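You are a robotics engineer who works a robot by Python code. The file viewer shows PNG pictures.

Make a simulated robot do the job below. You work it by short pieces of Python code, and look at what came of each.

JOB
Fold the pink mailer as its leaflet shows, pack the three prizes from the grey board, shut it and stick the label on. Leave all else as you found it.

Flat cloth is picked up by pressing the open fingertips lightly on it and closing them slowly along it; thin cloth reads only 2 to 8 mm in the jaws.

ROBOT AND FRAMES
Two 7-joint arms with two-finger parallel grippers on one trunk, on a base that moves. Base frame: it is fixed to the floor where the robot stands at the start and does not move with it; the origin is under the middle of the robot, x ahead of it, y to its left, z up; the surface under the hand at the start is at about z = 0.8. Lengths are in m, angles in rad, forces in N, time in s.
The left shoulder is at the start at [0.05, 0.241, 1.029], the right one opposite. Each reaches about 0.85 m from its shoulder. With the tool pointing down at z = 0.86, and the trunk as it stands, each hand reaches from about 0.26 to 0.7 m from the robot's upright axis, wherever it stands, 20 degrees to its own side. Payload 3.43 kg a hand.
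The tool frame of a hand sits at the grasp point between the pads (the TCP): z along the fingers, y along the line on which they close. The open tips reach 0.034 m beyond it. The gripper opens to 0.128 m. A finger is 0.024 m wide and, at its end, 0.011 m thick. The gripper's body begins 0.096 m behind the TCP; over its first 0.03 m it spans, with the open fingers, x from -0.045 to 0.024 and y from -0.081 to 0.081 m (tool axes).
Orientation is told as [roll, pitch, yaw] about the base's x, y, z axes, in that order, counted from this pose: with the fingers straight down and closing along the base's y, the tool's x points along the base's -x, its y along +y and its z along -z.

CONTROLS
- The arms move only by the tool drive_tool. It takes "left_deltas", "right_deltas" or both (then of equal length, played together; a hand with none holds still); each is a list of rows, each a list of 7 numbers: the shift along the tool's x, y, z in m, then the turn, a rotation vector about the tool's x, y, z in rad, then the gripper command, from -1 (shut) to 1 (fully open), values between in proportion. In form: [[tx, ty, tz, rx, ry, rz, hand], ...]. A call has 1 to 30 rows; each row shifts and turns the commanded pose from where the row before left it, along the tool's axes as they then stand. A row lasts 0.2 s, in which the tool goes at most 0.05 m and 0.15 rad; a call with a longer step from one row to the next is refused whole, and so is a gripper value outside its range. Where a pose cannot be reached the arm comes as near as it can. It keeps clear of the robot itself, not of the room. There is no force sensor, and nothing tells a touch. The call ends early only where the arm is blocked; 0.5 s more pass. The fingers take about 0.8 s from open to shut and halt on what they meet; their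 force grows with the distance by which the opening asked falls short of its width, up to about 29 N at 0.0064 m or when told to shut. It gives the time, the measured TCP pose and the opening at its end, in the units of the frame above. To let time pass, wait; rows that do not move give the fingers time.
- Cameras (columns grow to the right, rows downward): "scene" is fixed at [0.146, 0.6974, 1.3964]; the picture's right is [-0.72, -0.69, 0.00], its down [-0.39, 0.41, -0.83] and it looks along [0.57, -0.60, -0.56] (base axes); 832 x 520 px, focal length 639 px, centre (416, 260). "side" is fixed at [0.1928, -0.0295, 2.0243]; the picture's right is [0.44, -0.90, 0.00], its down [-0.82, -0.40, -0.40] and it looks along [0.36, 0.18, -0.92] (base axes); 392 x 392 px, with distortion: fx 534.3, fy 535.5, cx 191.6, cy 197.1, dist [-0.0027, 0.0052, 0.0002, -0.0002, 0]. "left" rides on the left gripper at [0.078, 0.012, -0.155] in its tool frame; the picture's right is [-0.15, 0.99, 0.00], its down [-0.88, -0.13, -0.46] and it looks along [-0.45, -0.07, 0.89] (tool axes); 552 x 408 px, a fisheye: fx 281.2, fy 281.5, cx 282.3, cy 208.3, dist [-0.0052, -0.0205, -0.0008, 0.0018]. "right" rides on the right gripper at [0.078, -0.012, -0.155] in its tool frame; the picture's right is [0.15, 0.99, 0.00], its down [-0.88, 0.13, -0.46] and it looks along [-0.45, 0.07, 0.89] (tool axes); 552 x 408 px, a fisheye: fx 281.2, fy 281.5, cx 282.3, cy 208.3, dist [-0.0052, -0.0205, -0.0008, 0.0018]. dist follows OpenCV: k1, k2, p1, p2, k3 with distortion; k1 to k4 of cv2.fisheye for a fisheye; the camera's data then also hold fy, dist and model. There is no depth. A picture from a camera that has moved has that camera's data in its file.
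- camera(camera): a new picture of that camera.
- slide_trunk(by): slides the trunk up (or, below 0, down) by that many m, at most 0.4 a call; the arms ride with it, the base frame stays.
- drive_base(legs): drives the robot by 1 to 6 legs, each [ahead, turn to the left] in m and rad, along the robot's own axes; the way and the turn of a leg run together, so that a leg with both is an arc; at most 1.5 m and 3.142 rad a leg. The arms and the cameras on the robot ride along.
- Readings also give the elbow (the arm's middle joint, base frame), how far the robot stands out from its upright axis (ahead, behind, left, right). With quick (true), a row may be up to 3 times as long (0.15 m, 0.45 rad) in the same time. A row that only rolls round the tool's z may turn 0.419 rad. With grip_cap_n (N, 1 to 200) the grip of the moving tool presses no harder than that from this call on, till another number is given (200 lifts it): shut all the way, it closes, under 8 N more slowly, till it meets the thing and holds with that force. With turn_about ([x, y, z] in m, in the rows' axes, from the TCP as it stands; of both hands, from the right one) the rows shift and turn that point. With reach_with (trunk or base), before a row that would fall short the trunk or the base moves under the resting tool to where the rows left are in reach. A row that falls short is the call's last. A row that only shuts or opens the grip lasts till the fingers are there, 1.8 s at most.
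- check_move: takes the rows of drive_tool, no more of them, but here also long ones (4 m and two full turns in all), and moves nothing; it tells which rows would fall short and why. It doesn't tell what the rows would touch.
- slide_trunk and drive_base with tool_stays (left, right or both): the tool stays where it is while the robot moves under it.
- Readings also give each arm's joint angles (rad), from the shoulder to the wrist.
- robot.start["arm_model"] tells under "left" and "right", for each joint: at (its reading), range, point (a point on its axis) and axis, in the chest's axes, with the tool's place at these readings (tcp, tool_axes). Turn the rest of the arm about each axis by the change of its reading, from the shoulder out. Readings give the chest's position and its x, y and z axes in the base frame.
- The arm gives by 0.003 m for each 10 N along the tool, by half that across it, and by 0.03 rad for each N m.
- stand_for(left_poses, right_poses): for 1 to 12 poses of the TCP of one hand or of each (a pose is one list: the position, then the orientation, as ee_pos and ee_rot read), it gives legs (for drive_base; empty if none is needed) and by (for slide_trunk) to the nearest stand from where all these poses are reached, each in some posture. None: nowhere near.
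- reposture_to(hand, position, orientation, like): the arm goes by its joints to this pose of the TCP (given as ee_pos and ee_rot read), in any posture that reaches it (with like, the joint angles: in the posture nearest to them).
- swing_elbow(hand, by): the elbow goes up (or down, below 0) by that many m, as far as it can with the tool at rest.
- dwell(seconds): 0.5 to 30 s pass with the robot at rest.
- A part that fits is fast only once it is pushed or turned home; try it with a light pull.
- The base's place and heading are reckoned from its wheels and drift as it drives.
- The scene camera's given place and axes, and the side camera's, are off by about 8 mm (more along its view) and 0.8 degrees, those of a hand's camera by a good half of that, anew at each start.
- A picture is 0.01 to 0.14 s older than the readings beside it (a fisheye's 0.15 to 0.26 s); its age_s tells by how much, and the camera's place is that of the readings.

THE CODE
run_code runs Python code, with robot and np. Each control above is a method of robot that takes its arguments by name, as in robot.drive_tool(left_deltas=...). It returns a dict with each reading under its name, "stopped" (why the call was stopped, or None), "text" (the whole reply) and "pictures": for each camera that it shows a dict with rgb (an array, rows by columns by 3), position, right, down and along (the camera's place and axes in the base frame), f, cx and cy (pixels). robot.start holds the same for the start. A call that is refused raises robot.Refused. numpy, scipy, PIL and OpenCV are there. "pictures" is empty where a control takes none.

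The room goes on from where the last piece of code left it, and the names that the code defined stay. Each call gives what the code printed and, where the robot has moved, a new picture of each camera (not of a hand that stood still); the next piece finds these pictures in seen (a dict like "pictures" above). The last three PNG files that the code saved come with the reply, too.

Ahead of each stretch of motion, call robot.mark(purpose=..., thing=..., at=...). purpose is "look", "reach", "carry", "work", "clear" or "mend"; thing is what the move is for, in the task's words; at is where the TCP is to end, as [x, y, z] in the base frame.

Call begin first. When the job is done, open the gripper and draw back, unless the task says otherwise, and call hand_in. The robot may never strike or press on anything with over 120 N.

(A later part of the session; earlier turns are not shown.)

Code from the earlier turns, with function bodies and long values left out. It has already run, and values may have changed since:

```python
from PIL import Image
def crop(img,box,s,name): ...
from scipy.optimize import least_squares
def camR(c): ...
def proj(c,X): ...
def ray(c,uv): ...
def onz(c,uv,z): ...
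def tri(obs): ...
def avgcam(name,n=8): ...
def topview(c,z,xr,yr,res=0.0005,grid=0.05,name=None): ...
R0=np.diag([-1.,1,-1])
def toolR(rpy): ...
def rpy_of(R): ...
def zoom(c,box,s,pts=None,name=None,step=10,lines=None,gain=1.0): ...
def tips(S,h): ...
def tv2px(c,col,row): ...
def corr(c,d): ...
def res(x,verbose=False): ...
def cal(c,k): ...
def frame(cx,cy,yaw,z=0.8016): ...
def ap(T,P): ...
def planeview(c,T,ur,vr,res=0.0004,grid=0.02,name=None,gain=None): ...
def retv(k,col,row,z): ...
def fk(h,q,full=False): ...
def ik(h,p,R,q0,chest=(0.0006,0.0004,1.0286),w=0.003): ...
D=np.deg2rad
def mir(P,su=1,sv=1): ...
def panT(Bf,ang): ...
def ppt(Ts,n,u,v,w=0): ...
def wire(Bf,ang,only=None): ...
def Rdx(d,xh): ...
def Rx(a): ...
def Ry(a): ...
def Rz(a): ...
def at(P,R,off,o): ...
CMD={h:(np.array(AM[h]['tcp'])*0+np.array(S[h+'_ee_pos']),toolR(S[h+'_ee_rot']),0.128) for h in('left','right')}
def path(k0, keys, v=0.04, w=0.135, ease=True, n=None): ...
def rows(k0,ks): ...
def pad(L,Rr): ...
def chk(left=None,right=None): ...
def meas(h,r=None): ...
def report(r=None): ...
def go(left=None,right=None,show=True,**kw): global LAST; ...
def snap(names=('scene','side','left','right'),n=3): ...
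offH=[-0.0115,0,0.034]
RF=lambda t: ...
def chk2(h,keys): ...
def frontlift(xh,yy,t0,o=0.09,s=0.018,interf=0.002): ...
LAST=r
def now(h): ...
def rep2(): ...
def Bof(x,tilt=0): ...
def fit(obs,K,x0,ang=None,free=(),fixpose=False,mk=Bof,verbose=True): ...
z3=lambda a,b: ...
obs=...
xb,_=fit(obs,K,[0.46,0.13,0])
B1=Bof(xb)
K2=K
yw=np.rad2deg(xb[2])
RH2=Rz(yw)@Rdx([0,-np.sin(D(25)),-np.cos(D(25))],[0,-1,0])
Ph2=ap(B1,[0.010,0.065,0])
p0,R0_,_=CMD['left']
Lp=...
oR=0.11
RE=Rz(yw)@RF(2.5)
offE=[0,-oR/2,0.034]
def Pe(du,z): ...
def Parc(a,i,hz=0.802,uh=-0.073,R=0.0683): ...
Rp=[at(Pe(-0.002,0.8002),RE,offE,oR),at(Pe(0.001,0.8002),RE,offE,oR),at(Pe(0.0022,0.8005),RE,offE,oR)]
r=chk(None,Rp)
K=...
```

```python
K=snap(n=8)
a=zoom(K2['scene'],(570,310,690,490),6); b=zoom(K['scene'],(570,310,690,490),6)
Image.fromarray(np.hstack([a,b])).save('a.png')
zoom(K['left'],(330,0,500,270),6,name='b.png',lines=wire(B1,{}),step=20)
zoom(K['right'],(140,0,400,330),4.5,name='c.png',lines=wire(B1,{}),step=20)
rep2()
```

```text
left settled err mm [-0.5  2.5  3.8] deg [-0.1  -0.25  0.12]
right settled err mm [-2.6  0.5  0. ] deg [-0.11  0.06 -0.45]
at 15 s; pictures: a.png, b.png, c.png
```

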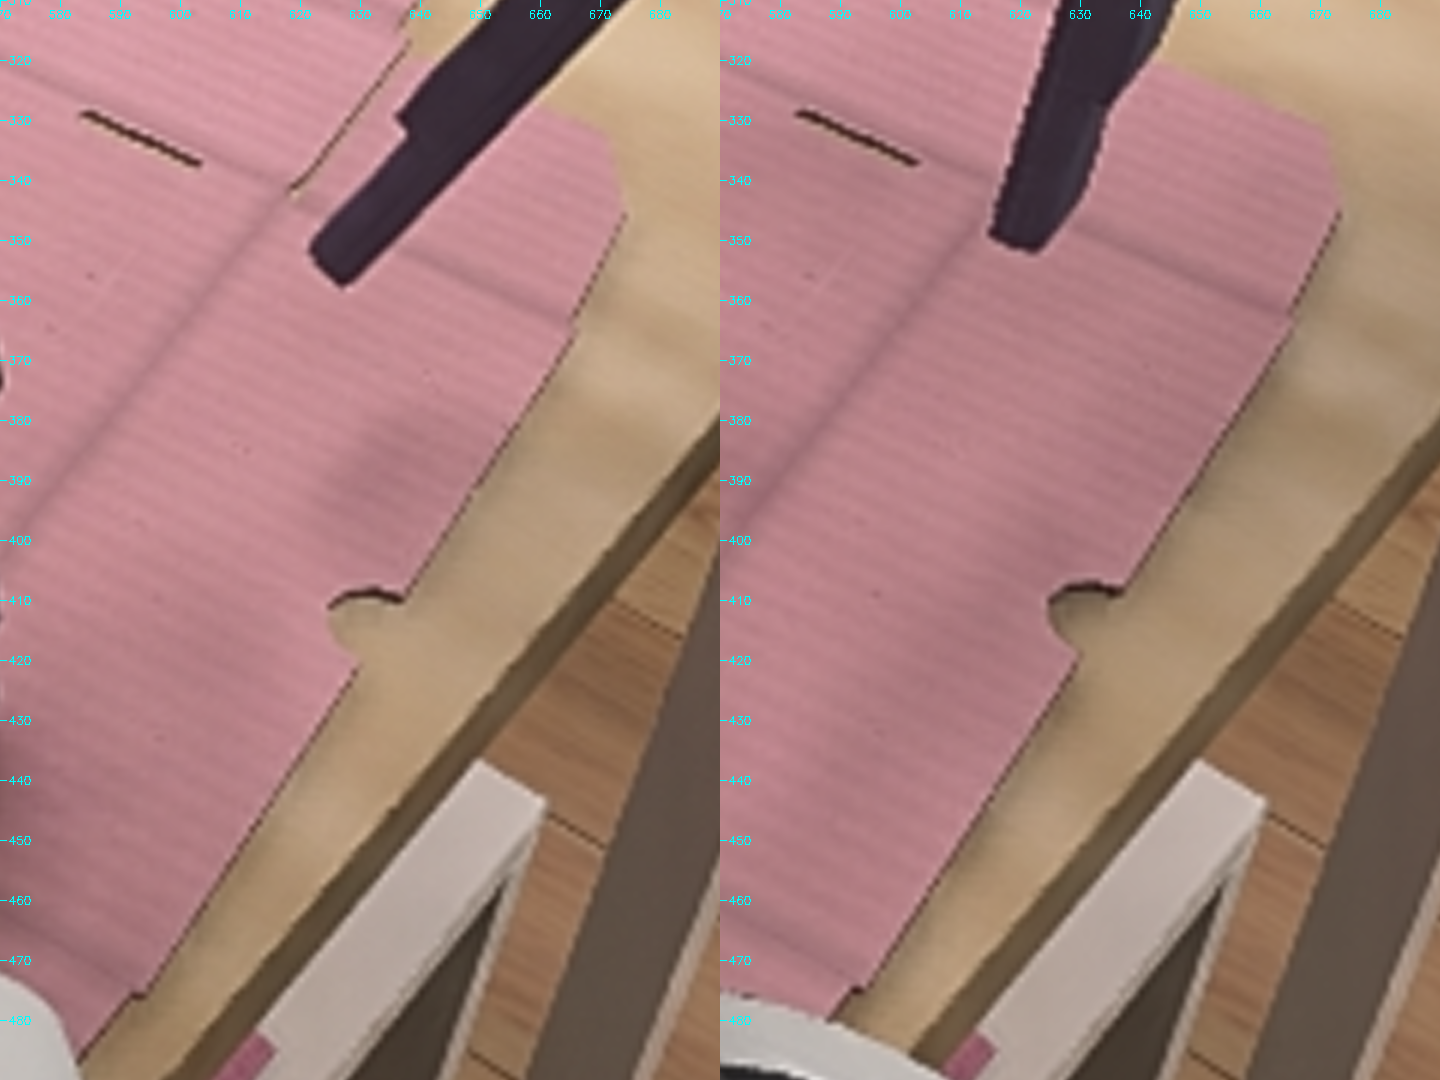

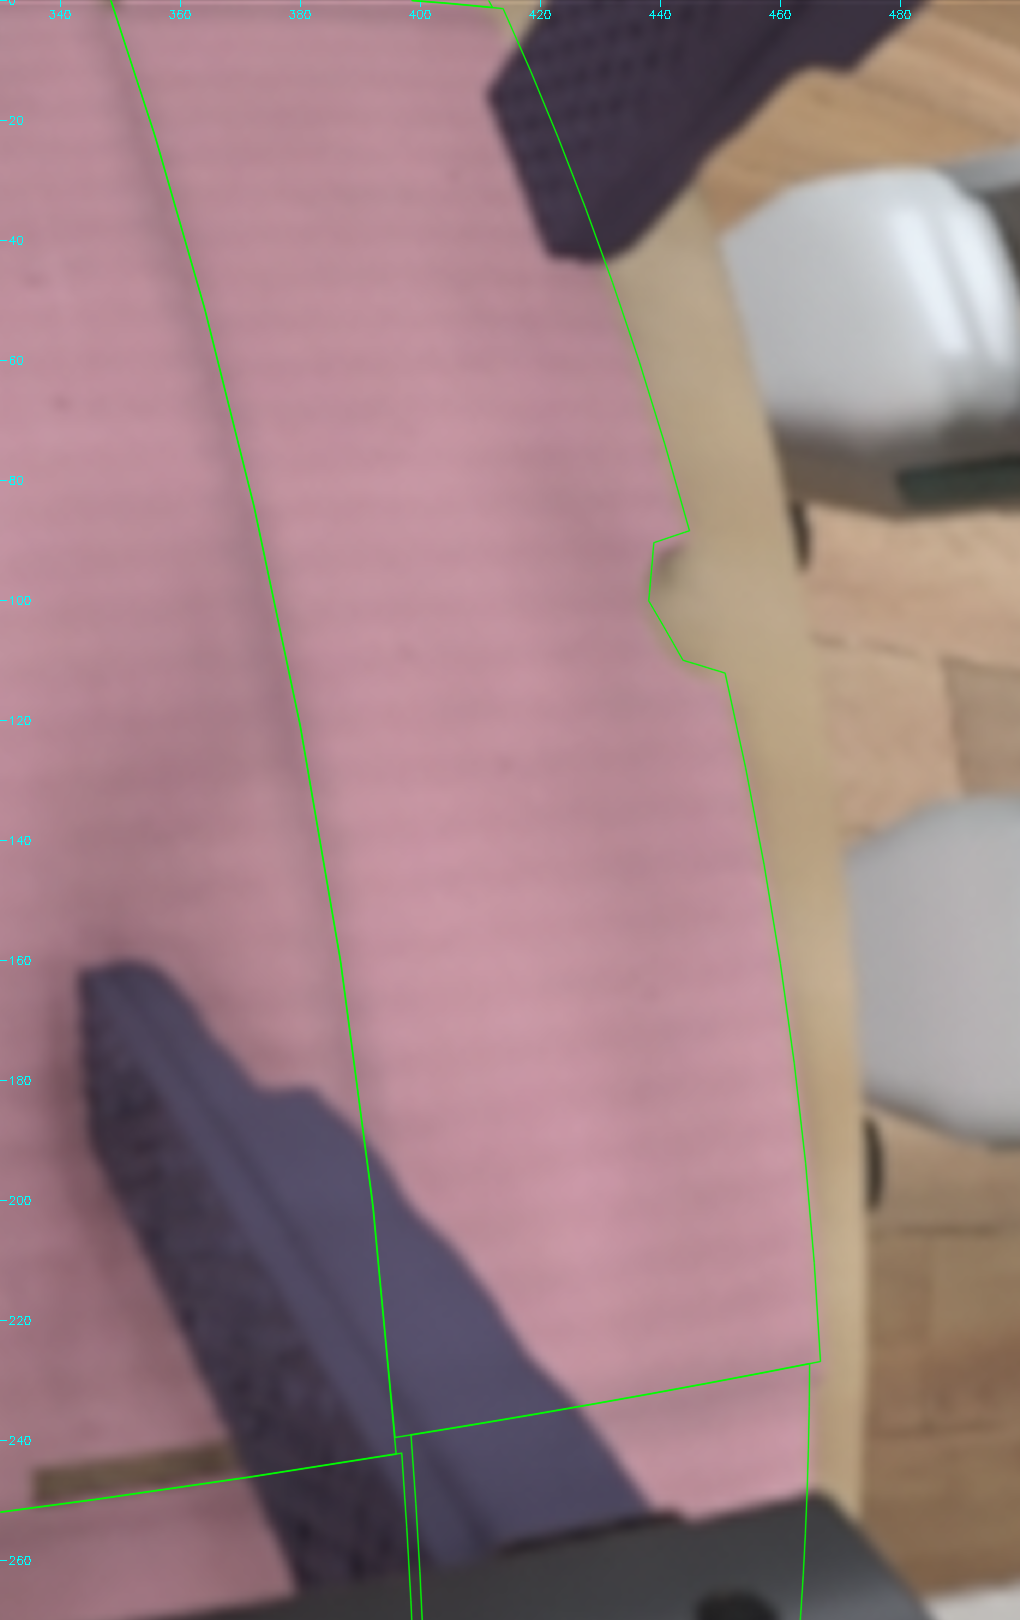

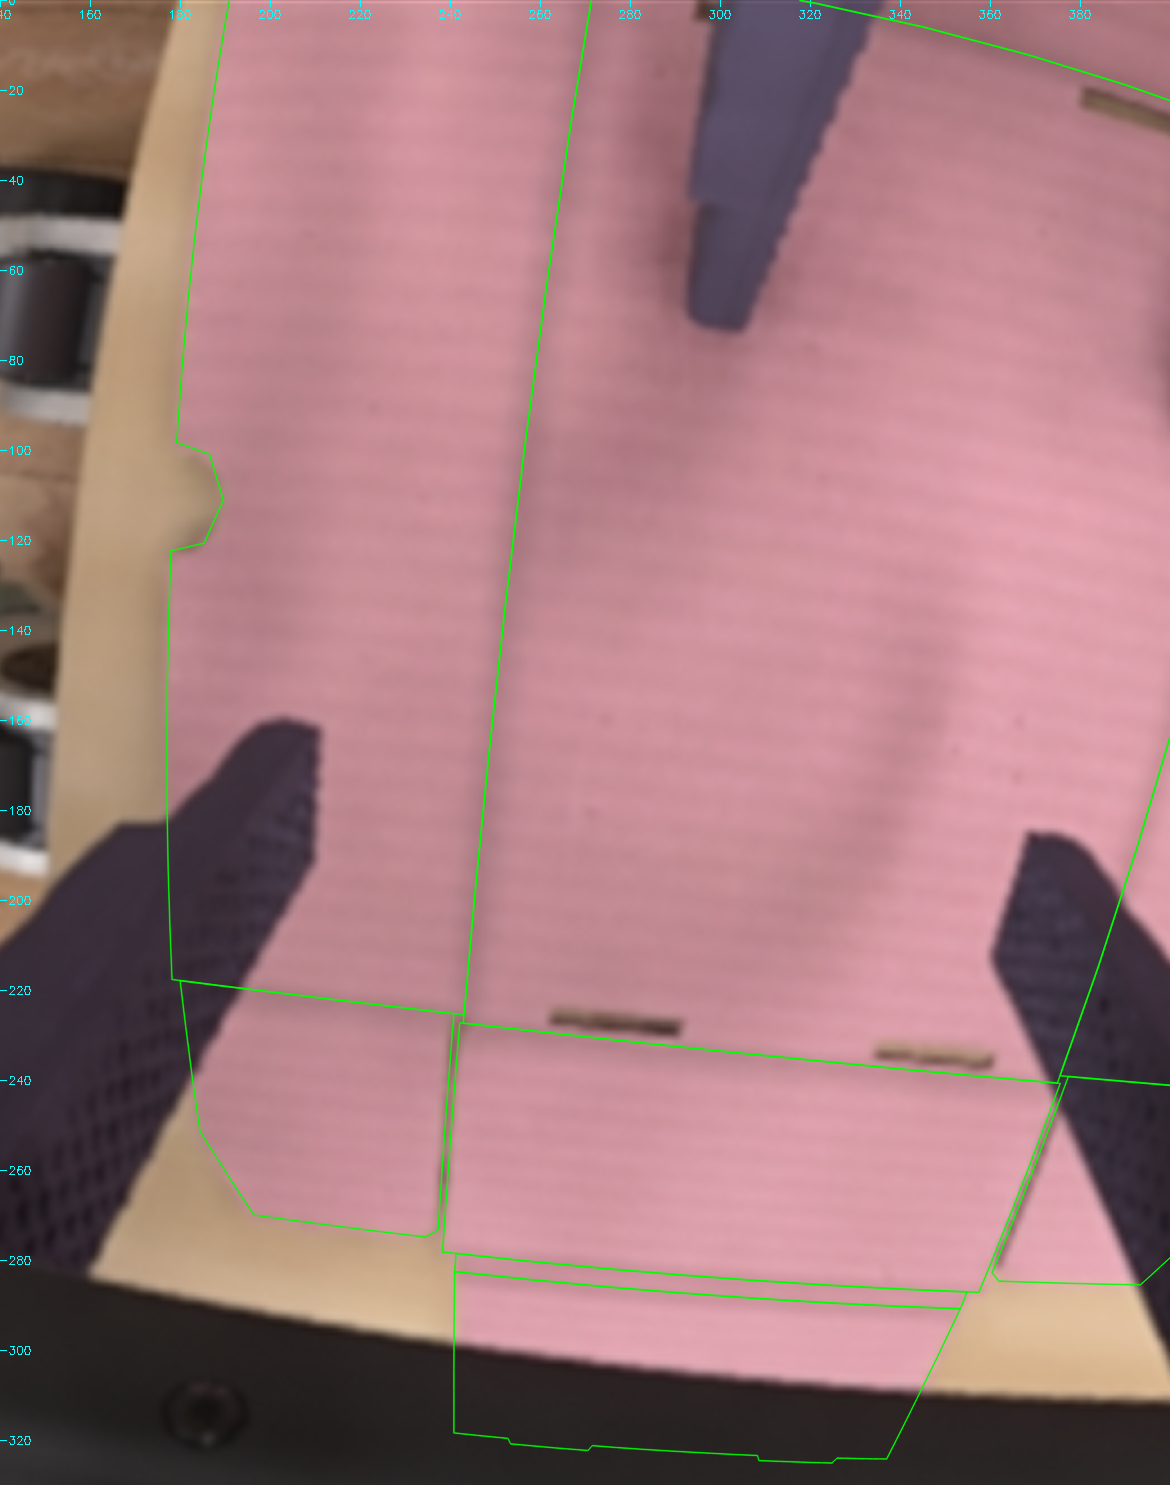

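```python
Rp=path(CMD['right'],[at(Pe(0.012,0.84),RE,offE,oR),at(Pe(-0.004,0.815),RE,offE,oR),at(Pe(-0.005,0.805),RE,offE,oR)],v=0.025)
Rp+=[at(Pe(-0.005,0.8003),RE,offE,oR),at(Pe(-0.001,0.8003),RE,offE,oR),at(Pe(0.003,0.8003),RE,offE,oR),at(Pe(0.0052,0.8005),RE,offE,oR)]
for a in (1,5,11,18): Rp.append(at(Parc(a,0.0058,uh=-0.0722),RE,offE,oR))
r=chk(None,Rp)
if 'every row' in r['text']:
    robot.mark(purpose='mend',thing='front wall of the pink mailer',at=[float(a) for a in Rp[-1][0]])
    go(None,Rp)
    K=snap()
    zoom(K['scene'],(560,310,720,490),8,tips(LAST,'right'),name='a.png')
    zoom(K['right'],(140,60,400,330),5,name='b.png',lines=wire(B1,{'F':18}),step=20)
```

```text
13 rows: every row is in reach
>> ["right joints allow a turn about the tool's z of: [2.094, -2.793]"]
left pos [0.4702 0.2027 0.8382] err mm [ 0.1 -0.6  2.9] rot err deg [-0.14 -0.12  0.18] open 0.0897 q [ 1.73  1.02 -1.7   1.78 -1.19  1.23 -0.77]
right pos [0.3927 0.0919 0.8573] err mm [ 0.   0.8 -0.4] rot err deg [-0.11 -0.03  0.17] open 0.1095 q [ 2.05 -0.09 -1.88  1.5  -1.1   1.28 -0.22]
t 17.6 stopped None chest [0.0, 0.0001, 1.0298] base [-0.0006, -0.0022, -0.001]
at 18 s; pictures: scene, right, side, a.png, b.png
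```

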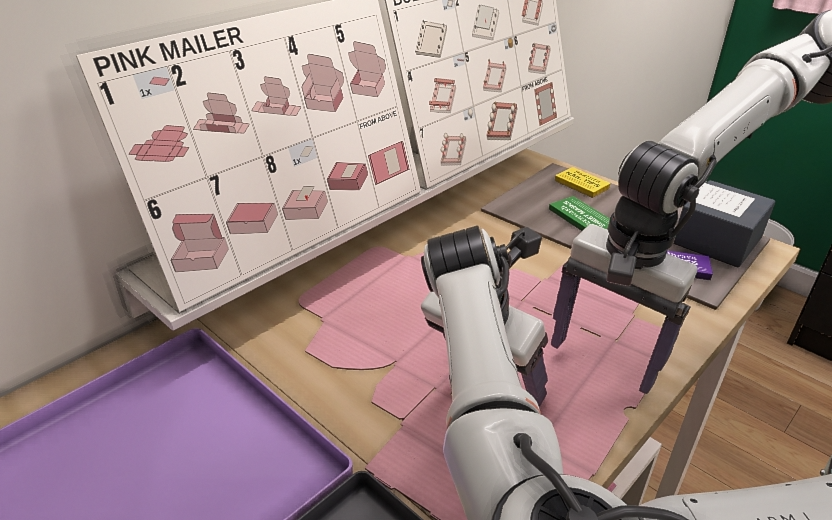

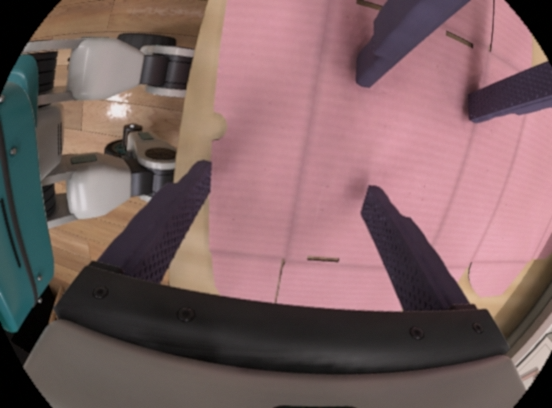

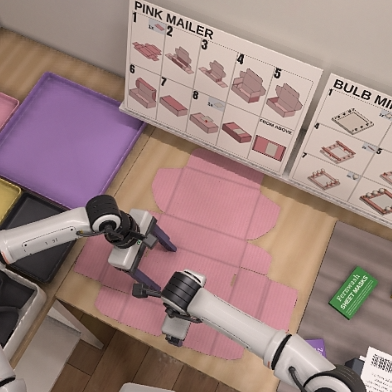

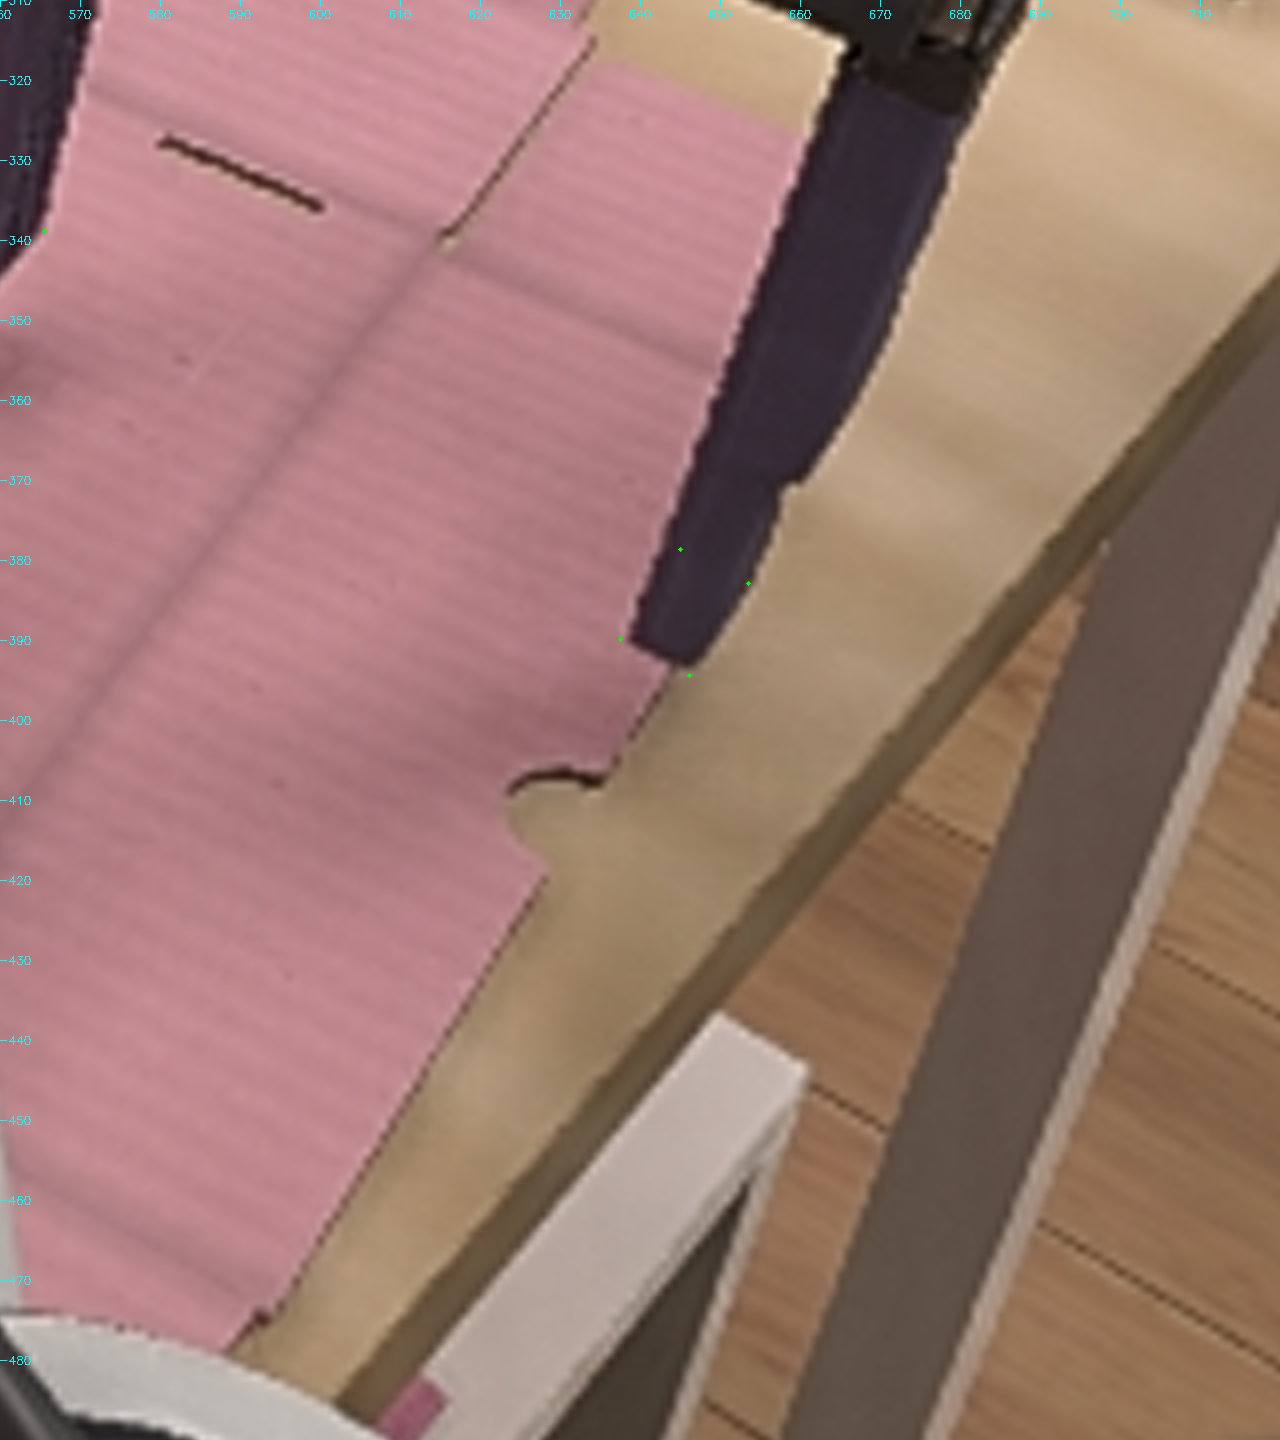

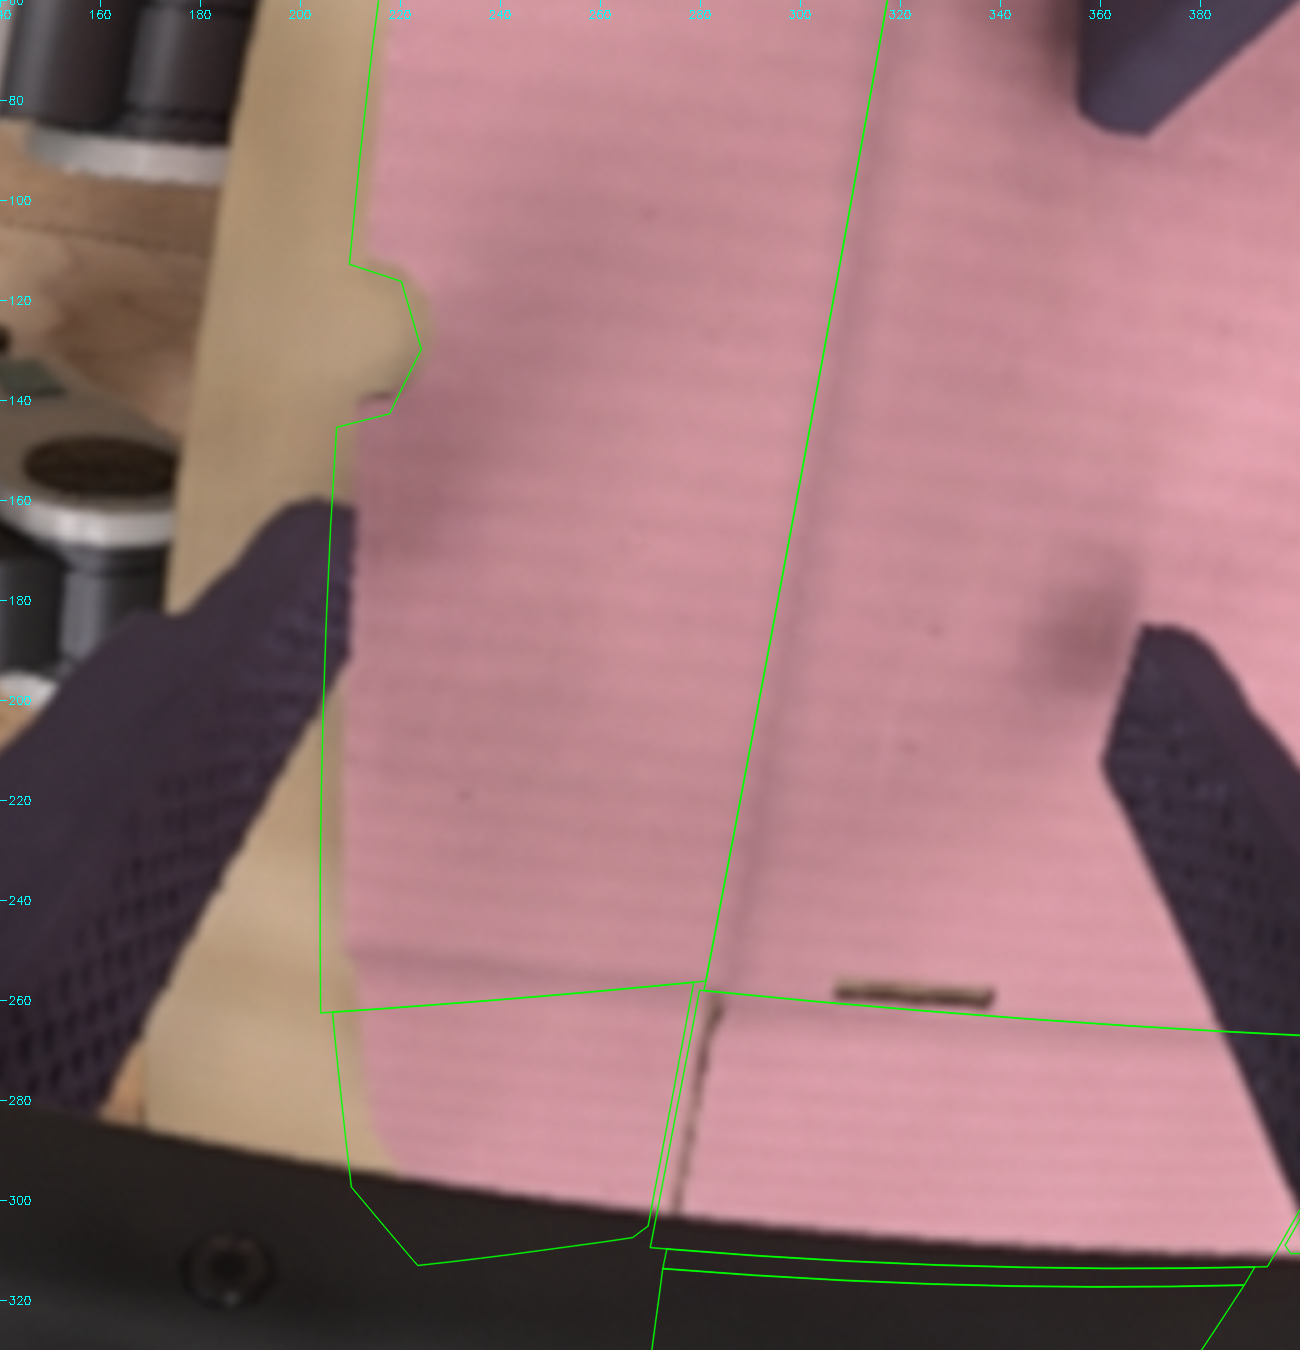

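```python
obs=[('scene','base',-38,-106,(590.3,331.8)),('scene','base',-73,-110,(615.5,340.6)),('scene','F',-140,11,(628.3,419.6)),('scene','F',-140,-11,(636.3,406.9)),('scene','F',-140,109.3,(594.5,474.2)),
('right','base',-38,-106,(140+915/5,60+995/5)),('right','base',-73,-110,(140+716/5,60+1008/5)),('right','F',-140,-11,(140+360/5,60+400/5)),('scene','Wl',252,162,(305.5,349.8))]
xb,_=fit(obs,K,xb); B1=Bof(xb); yw=np.rad2deg(xb[2])
RKl=lambda y: Rz(y)@Ry(3)@Rz(90)@R0
RKr=lambda y: Rz(y)@Ry(3)@Rz(-90)@R0
def hook(Bf,s,du,z):
    p=ap(Bf,[0.068+du,s*0.215,0]); p[2]=z; y=np.rad2deg(np.arctan2(Bf[1,0],Bf[0,0]))
    return at(p,RKl(y) if s>0 else RKr(y),[0,-s*0.045,0.034],0.09)
p0,R0_,_=CMD['left']
Lp=path(CMD['left'],[(p0+[0,0.01,0.02],R0_,0.09),hook(B1,1,0.008,0.825),hook(B1,1,0.008,0.807)],v=0.04)
Rp=path(CMD['right'],[hook(B1,-1,-0.02,0.83),hook(B1,-1,0.008,0.820),hook(B1,-1,0.008,0.807)],v=0.04)
n=max(len(Lp),len(Rp))
Lp=path(CMD['left'],[(p0+[0,0.01,0.02],R0_,0.09),hook(B1,1,0.008,0.825),hook(B1,1,0.008,0.807)],n=n)
Rp=path(CMD['right'],[hook(B1,-1,-0.02,0.83),hook(B1,-1,0.008,0.820),hook(B1,-1,0.008,0.807)],n=n)
Lp,Rp=pad(Lp,Rp)
Lp+=[hook(B1,1,0.007,0.8025),hook(B1,1,0.007,0.8003)]; Rp+=[hook(B1,-1,0.007,0.8025),hook(B1,-1,0.007,0.8003)]
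r=chk(Lp,Rp)
if 'every row' in r['text']:
    robot.mark(purpose='reach',thing='pink mailer',at=[float(a) for a in Rp[-1][0]])
    go(Lp,Rp)
    K=snap()
    a=zoom(K['left'],(150,100,450,300),4,lines=wire(B1,{}),step=50); b=zoom(K['right'],(150,100,450,300),4,lines=wire(B1,{}),step=50)
    Image.fromarray(np.vstack([a,b])).save('a.png')
```

```text
pose [0.4698 0.1333 0.1142] {} res [0.7, 0.5, 0.5, 0.6, 0.7, -1.1, -0.3, 0.5, -0.1, -0.5, -0.1, -0.6, 0.6, -2.1, 0.4, 0.9, -0.4, -0.1]
10 rows: every row is in reach
>> ["left joints allow a turn about the tool's z of: [2.094, -3.84]", "right joints allow a turn about the tool's z of: [4.014, -2.269]"]
left pos [0.4751 0.3507 0.8372] err mm [-1.8  0.1  0.6] rot err deg [-0.15 -0.21 -0.17] open 0.0899 q [ 1.85  1.02 -1.81  1.6  -1.4   1.6  -0.9 ]
right pos [ 0.5265 -0.0777  0.837 ] err mm [ 0.6 -1.1  0.4] rot err deg [ 0.1  -0.36 -0.02] open 0.0904 q [ 1.91  0.25 -1.98  1.27 -1.12  1.41 -0.78]
t 19.9 stopped None chest [-0.0008, -0.0015, 1.0283] base [-0.0007, -0.0022, -0.001]
at 20 s; pictures: scene, right, left, side, a.png
```

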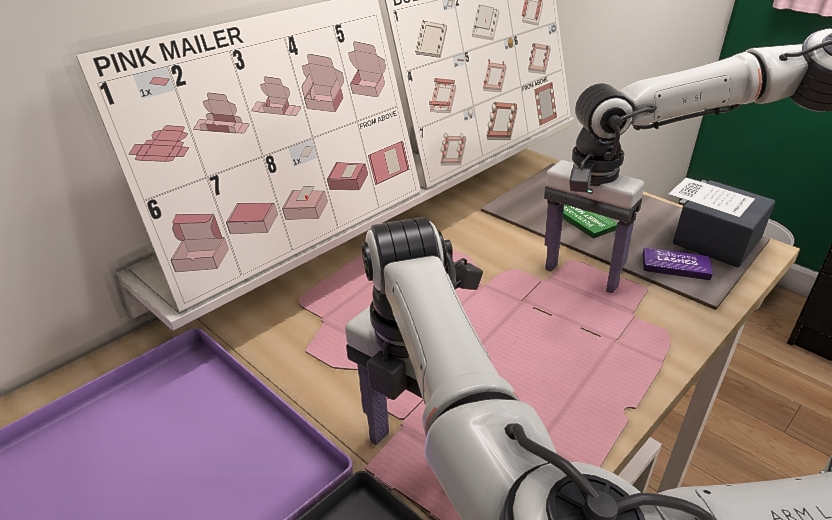

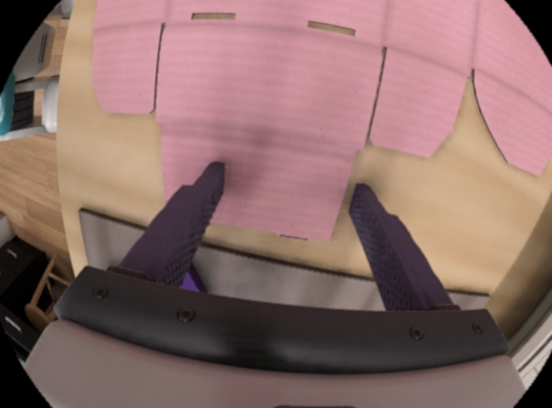

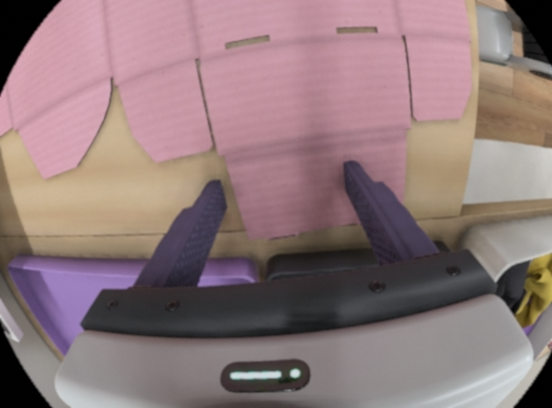

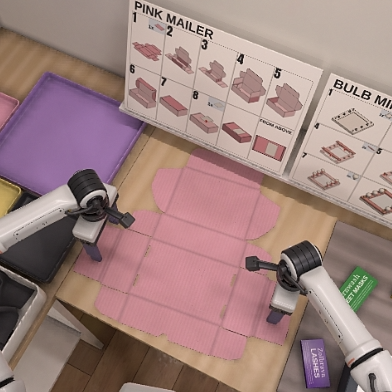

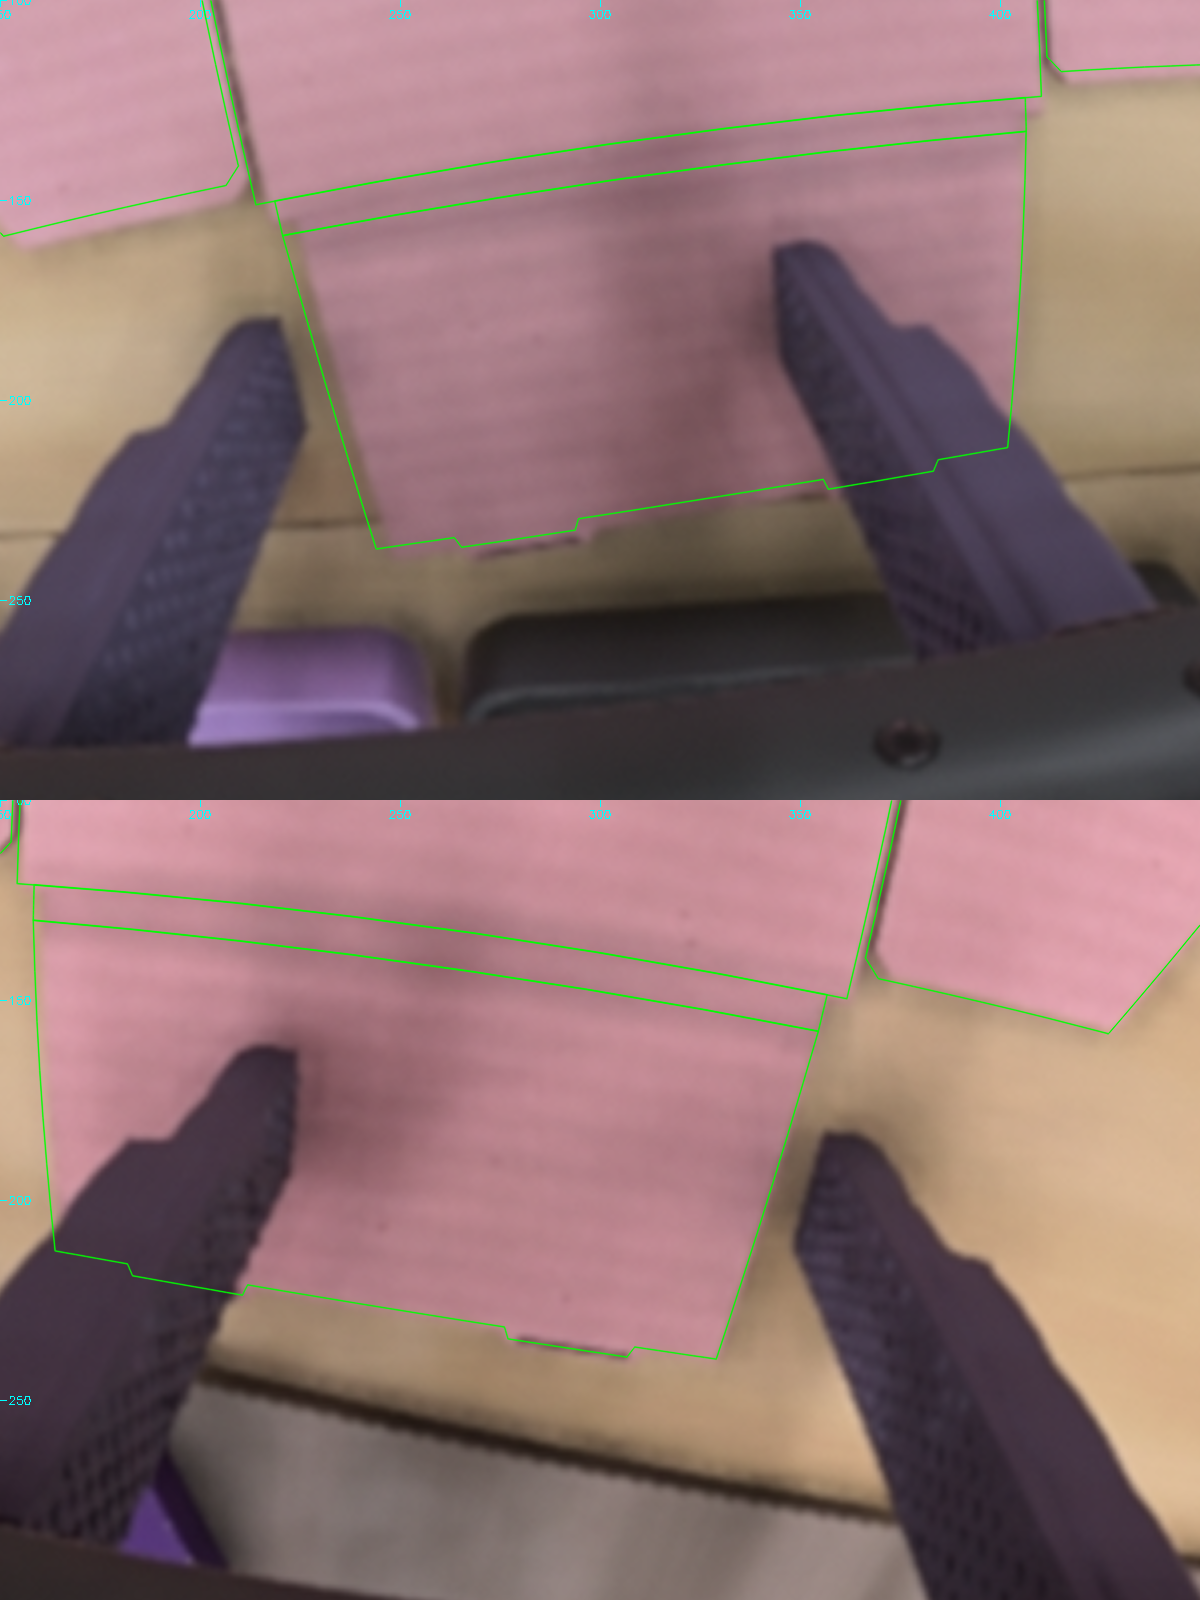

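```python
B2=frame(0.412,0.1325,0.0)
Lp=path(CMD['left'],[hook(B2,1,0,0.7993)],n=9); Rp=path(CMD['right'],[hook(B2,-1,0,0.7993)],n=9)
Lp=[(np.r_[p[:2],Lp[-1][0][2]],R,o) for p,R,o in Lp]; Rp=[(np.r_[p[:2],Rp[-1][0][2]],R,o) for p,R,o in Rp]
r=chk(Lp,Rp)
if 'every row' in r['text']:
    robot.mark(purpose='carry',thing='pink mailer',at=[float(a) for a in Rp[-1][0]])
    go(Lp,Rp)
    K=snap()
    a=zoom(K['left'],(100,0,500,270),3,lines=wire(B2,{}),step=50); b=zoom(K['right'],(50,0,450,270),3,lines=wire(B2,{}),step=50)
    Image.fromarray(np.vstack([a,b])).save('a.png')
    zoom(K['scene'],(300,220,760,520),3.4,name='b.png',lines=wire(B2,{}))
```

```text
9 rows: every row is in reach
>> ["left joints allow a turn about the tool's z of: [2.094, -3.84]", "right joints allow a turn about the tool's z of: [3.665, -2.618]"]
left pos [0.437  0.3474 0.8362] err mm [ 0.2 -0.1  0.6] rot err deg [ 0.17 -0.19 -0.05] open 0.0903 q [ 1.86  1.12 -1.8   1.78 -1.41  1.62 -0.92]
right pos [ 0.4363 -0.082   0.8369] err mm [-0.5  0.5  1.3] rot err deg [ 0.29 -0.54  0.27] open 0.0913 q [ 2.02  0.39 -2.    1.71 -1.14  1.3  -0.41]
t 22.1 stopped None chest [0.0002, 0.0002, 1.0285] base [-0.0007, -0.0022, -0.001]
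at 22 s; pictures: scene, right, left, side, a.png, b.png
```

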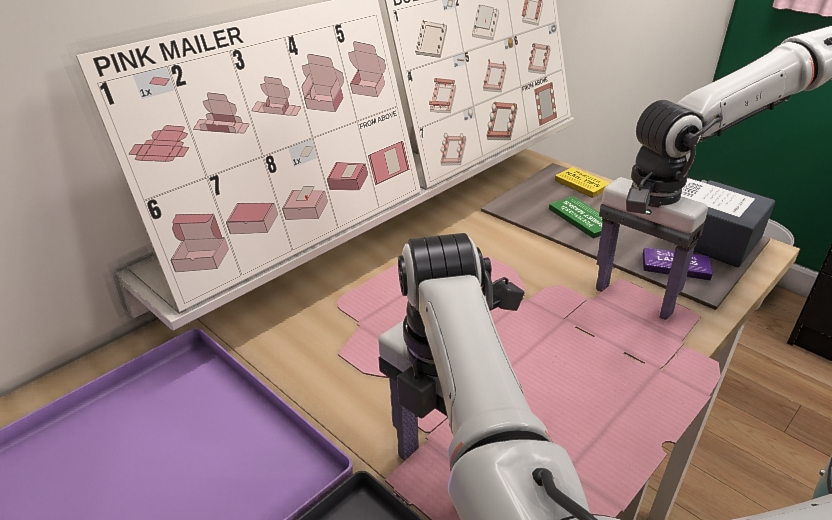

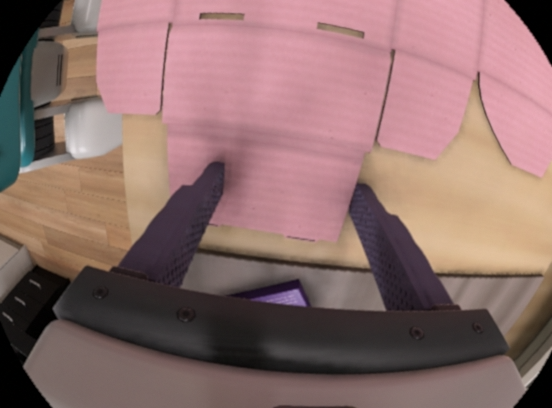

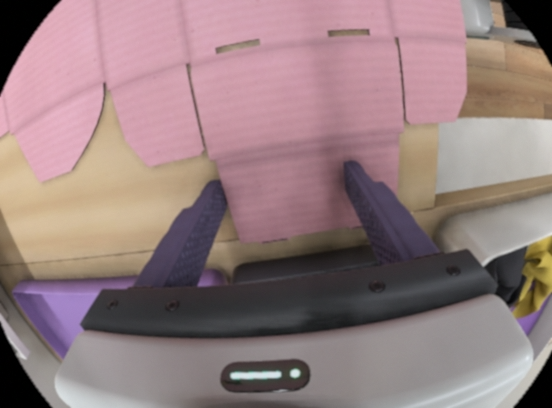

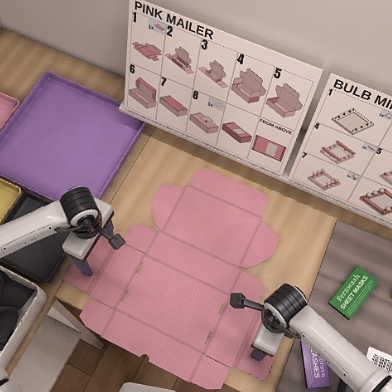

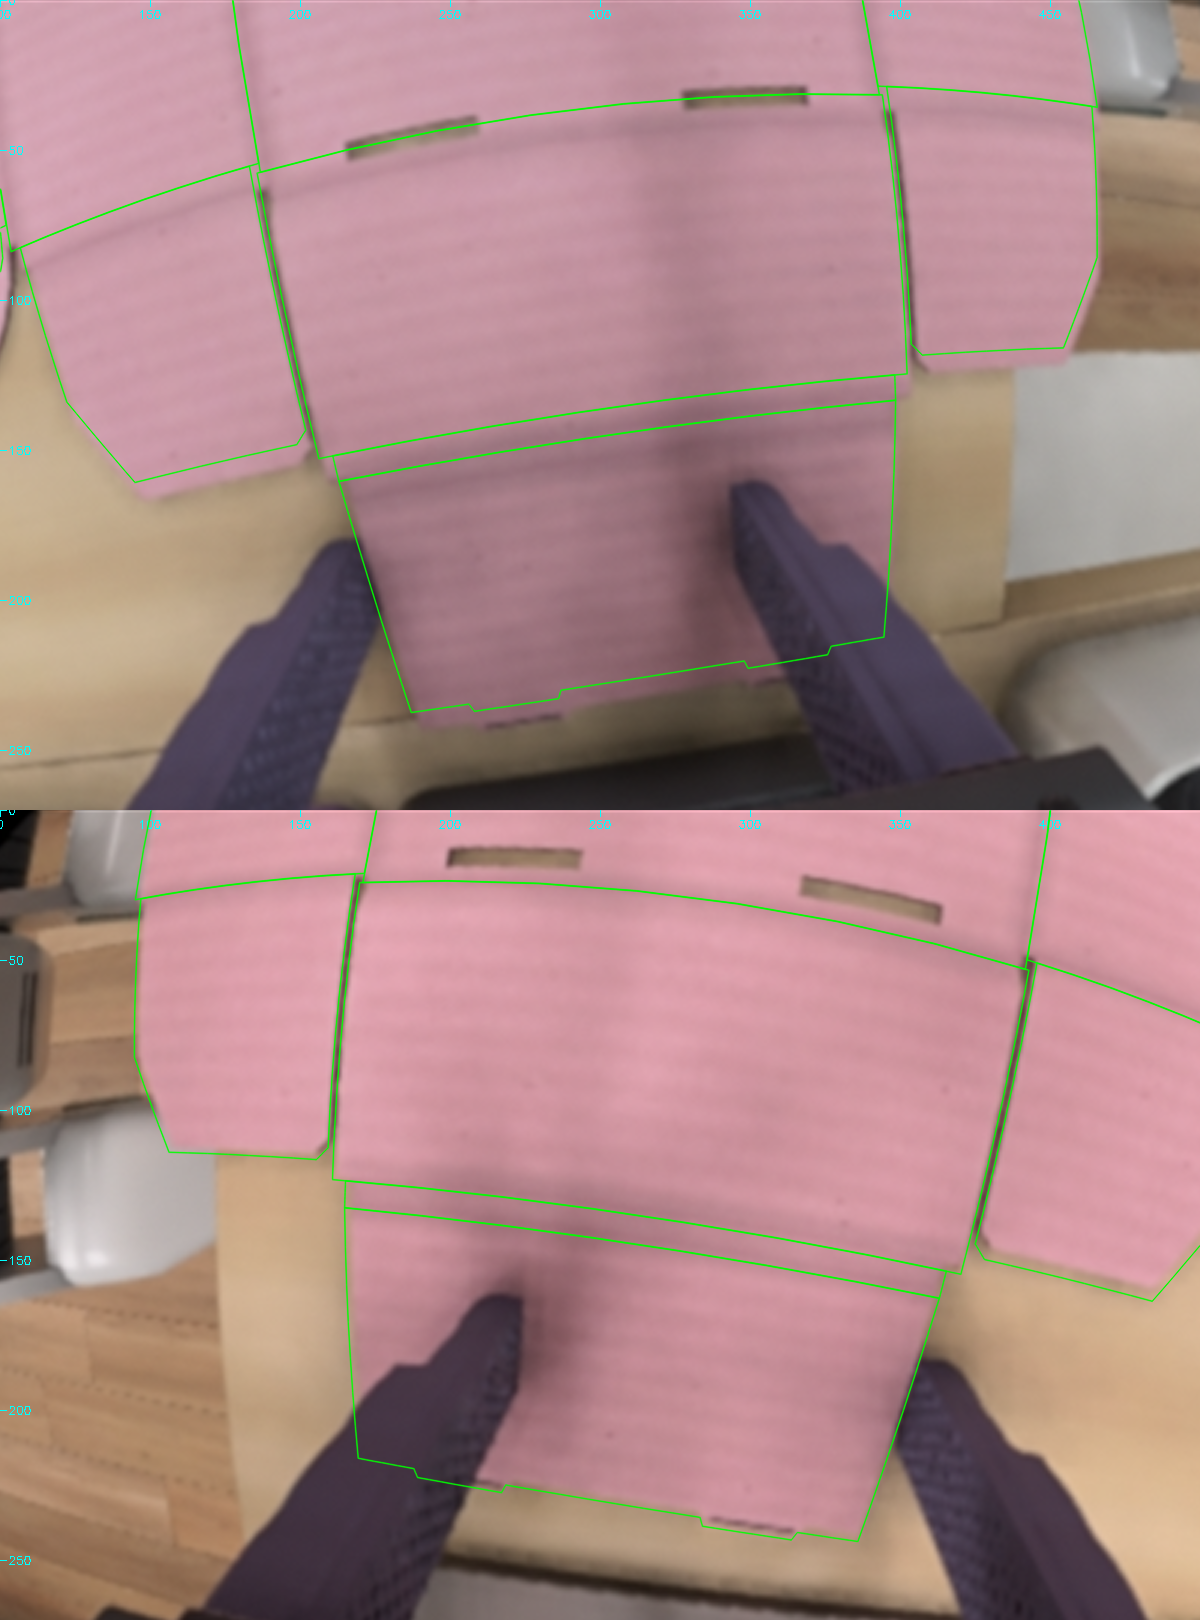

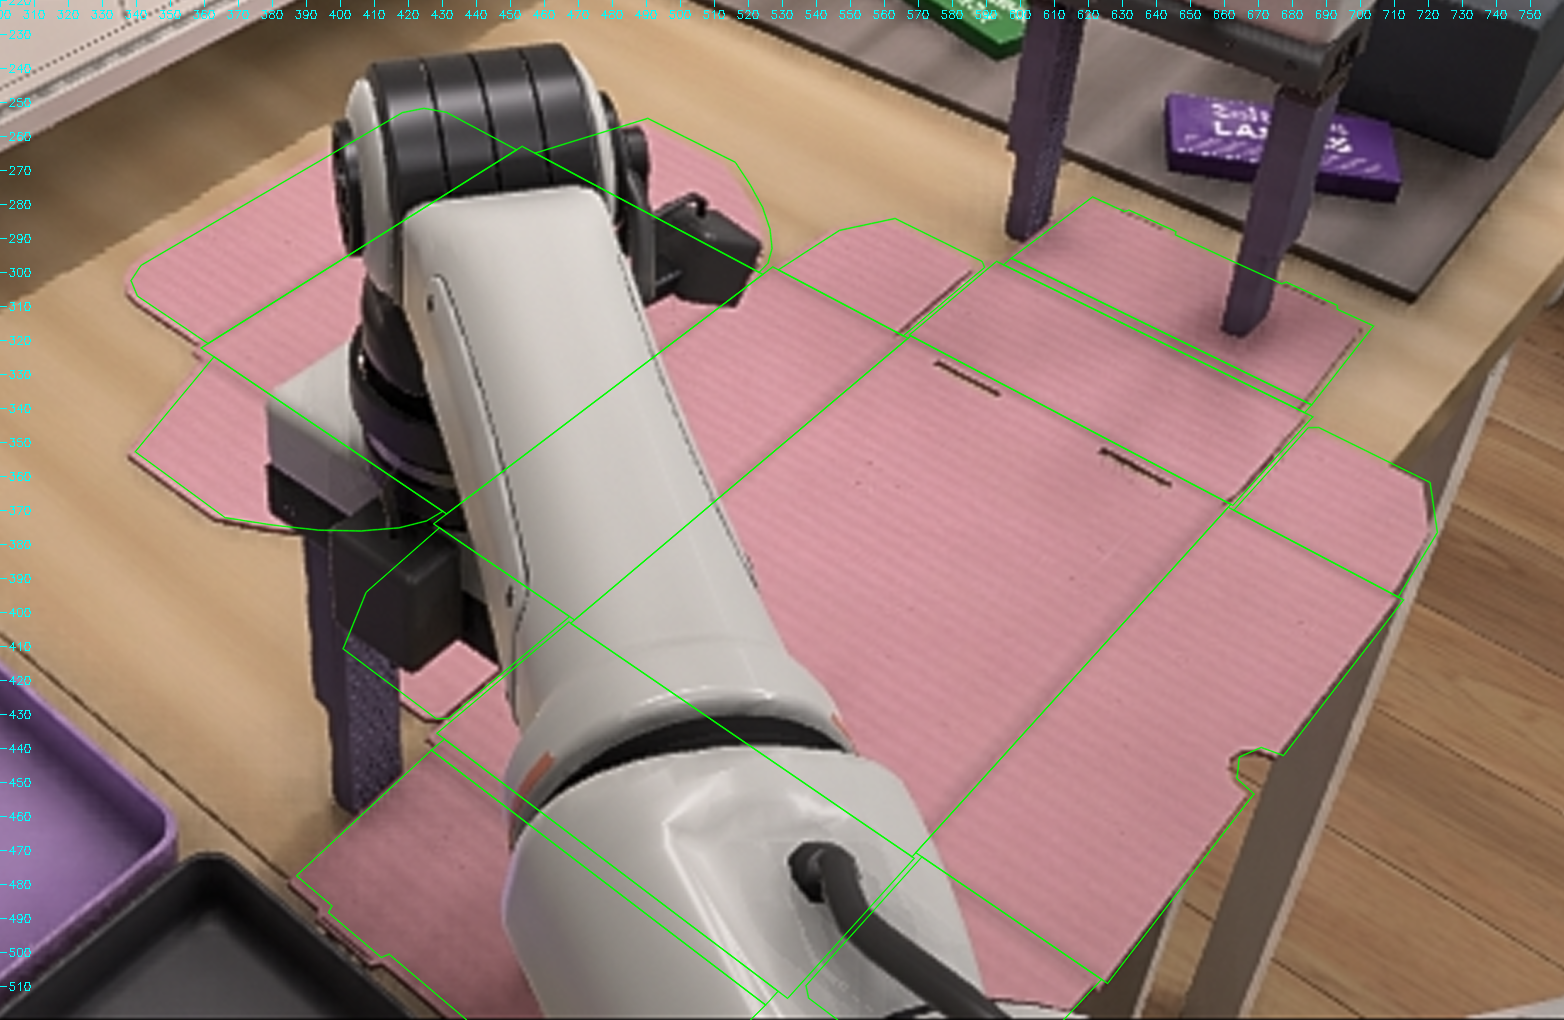

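```python
B2=frame(0.4125,0.1345,0.0)
RH0=Rdx([0,-np.sin(D(25)),-np.cos(D(25))],[0,-1,0]); Ph2=ap(B2,[0.010,0.065,0])
def up(h,d): p,R,o=CMD[h]; return (p+np.array(d),R,o)
yy=0.1345-0.035; xh=0.4125-0.0717
ks=frontlift(xh,yy,21)
pre=(ks[0][0]+[-0.007,0,0],ks[0][1],0.09); pre2=(pre[0]+[-0.004,0,0.03],pre[1],0.09)
Lp=path(CMD['left'],[up('left',[0.002,-0.01,0.02]),at(Ph2+[0,0.01,0.022],RH0,offH,0.09),at(Ph2+[0,0,0.005],RH0,offH,0.09)],n=8)+[at(Ph2+[0,0,-0.0035],RH0,offH,0.09)]
Rp=path(CMD['right'],[up('right',[0.0,0.01,0.022]),pre2,pre],n=10)
r=chk(Lp,Rp)
if 'every row' in r['text']:
    robot.mark(purpose='reach',thing='front wall of the pink mailer',at=[float(a) for a in Rp[-1][0]])
    go(Lp,Rp)
    K=snap()
    zoom(K['right'],(100,0,500,320),4,lines=wire(B2,{}),step=50,name='a.png')
```

```text
10 rows: every row is in reach
>> ["left joints allow a turn about the tool's z of: [2.269, -3.84]", "right joints allow a turn about the tool's z of: [2.443, -1.222]"]
left pos [0.4214 0.202  0.8386] err mm [-1.1 -1.4  4.8] rot err deg [-0.04 -0.16 -0.26] open 0.0897 q [ 1.74  1.11 -1.7   1.94 -1.18  1.25 -0.8 ]
right pos [0.3019 0.1    0.8312] err mm [-1.9  0.5 -0.9] rot err deg [-0.11 -0.26 -0.13] open 0.0903 q [ 1.95 -0.18 -1.7   1.93 -1.61  1.44  0.54]
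t 25.1 stopped None chest [0.0006, -0.0001, 1.027] base [-0.0007, -0.0022, -0.001]
at 25 s; pictures: scene, right, left, side, a.png
```

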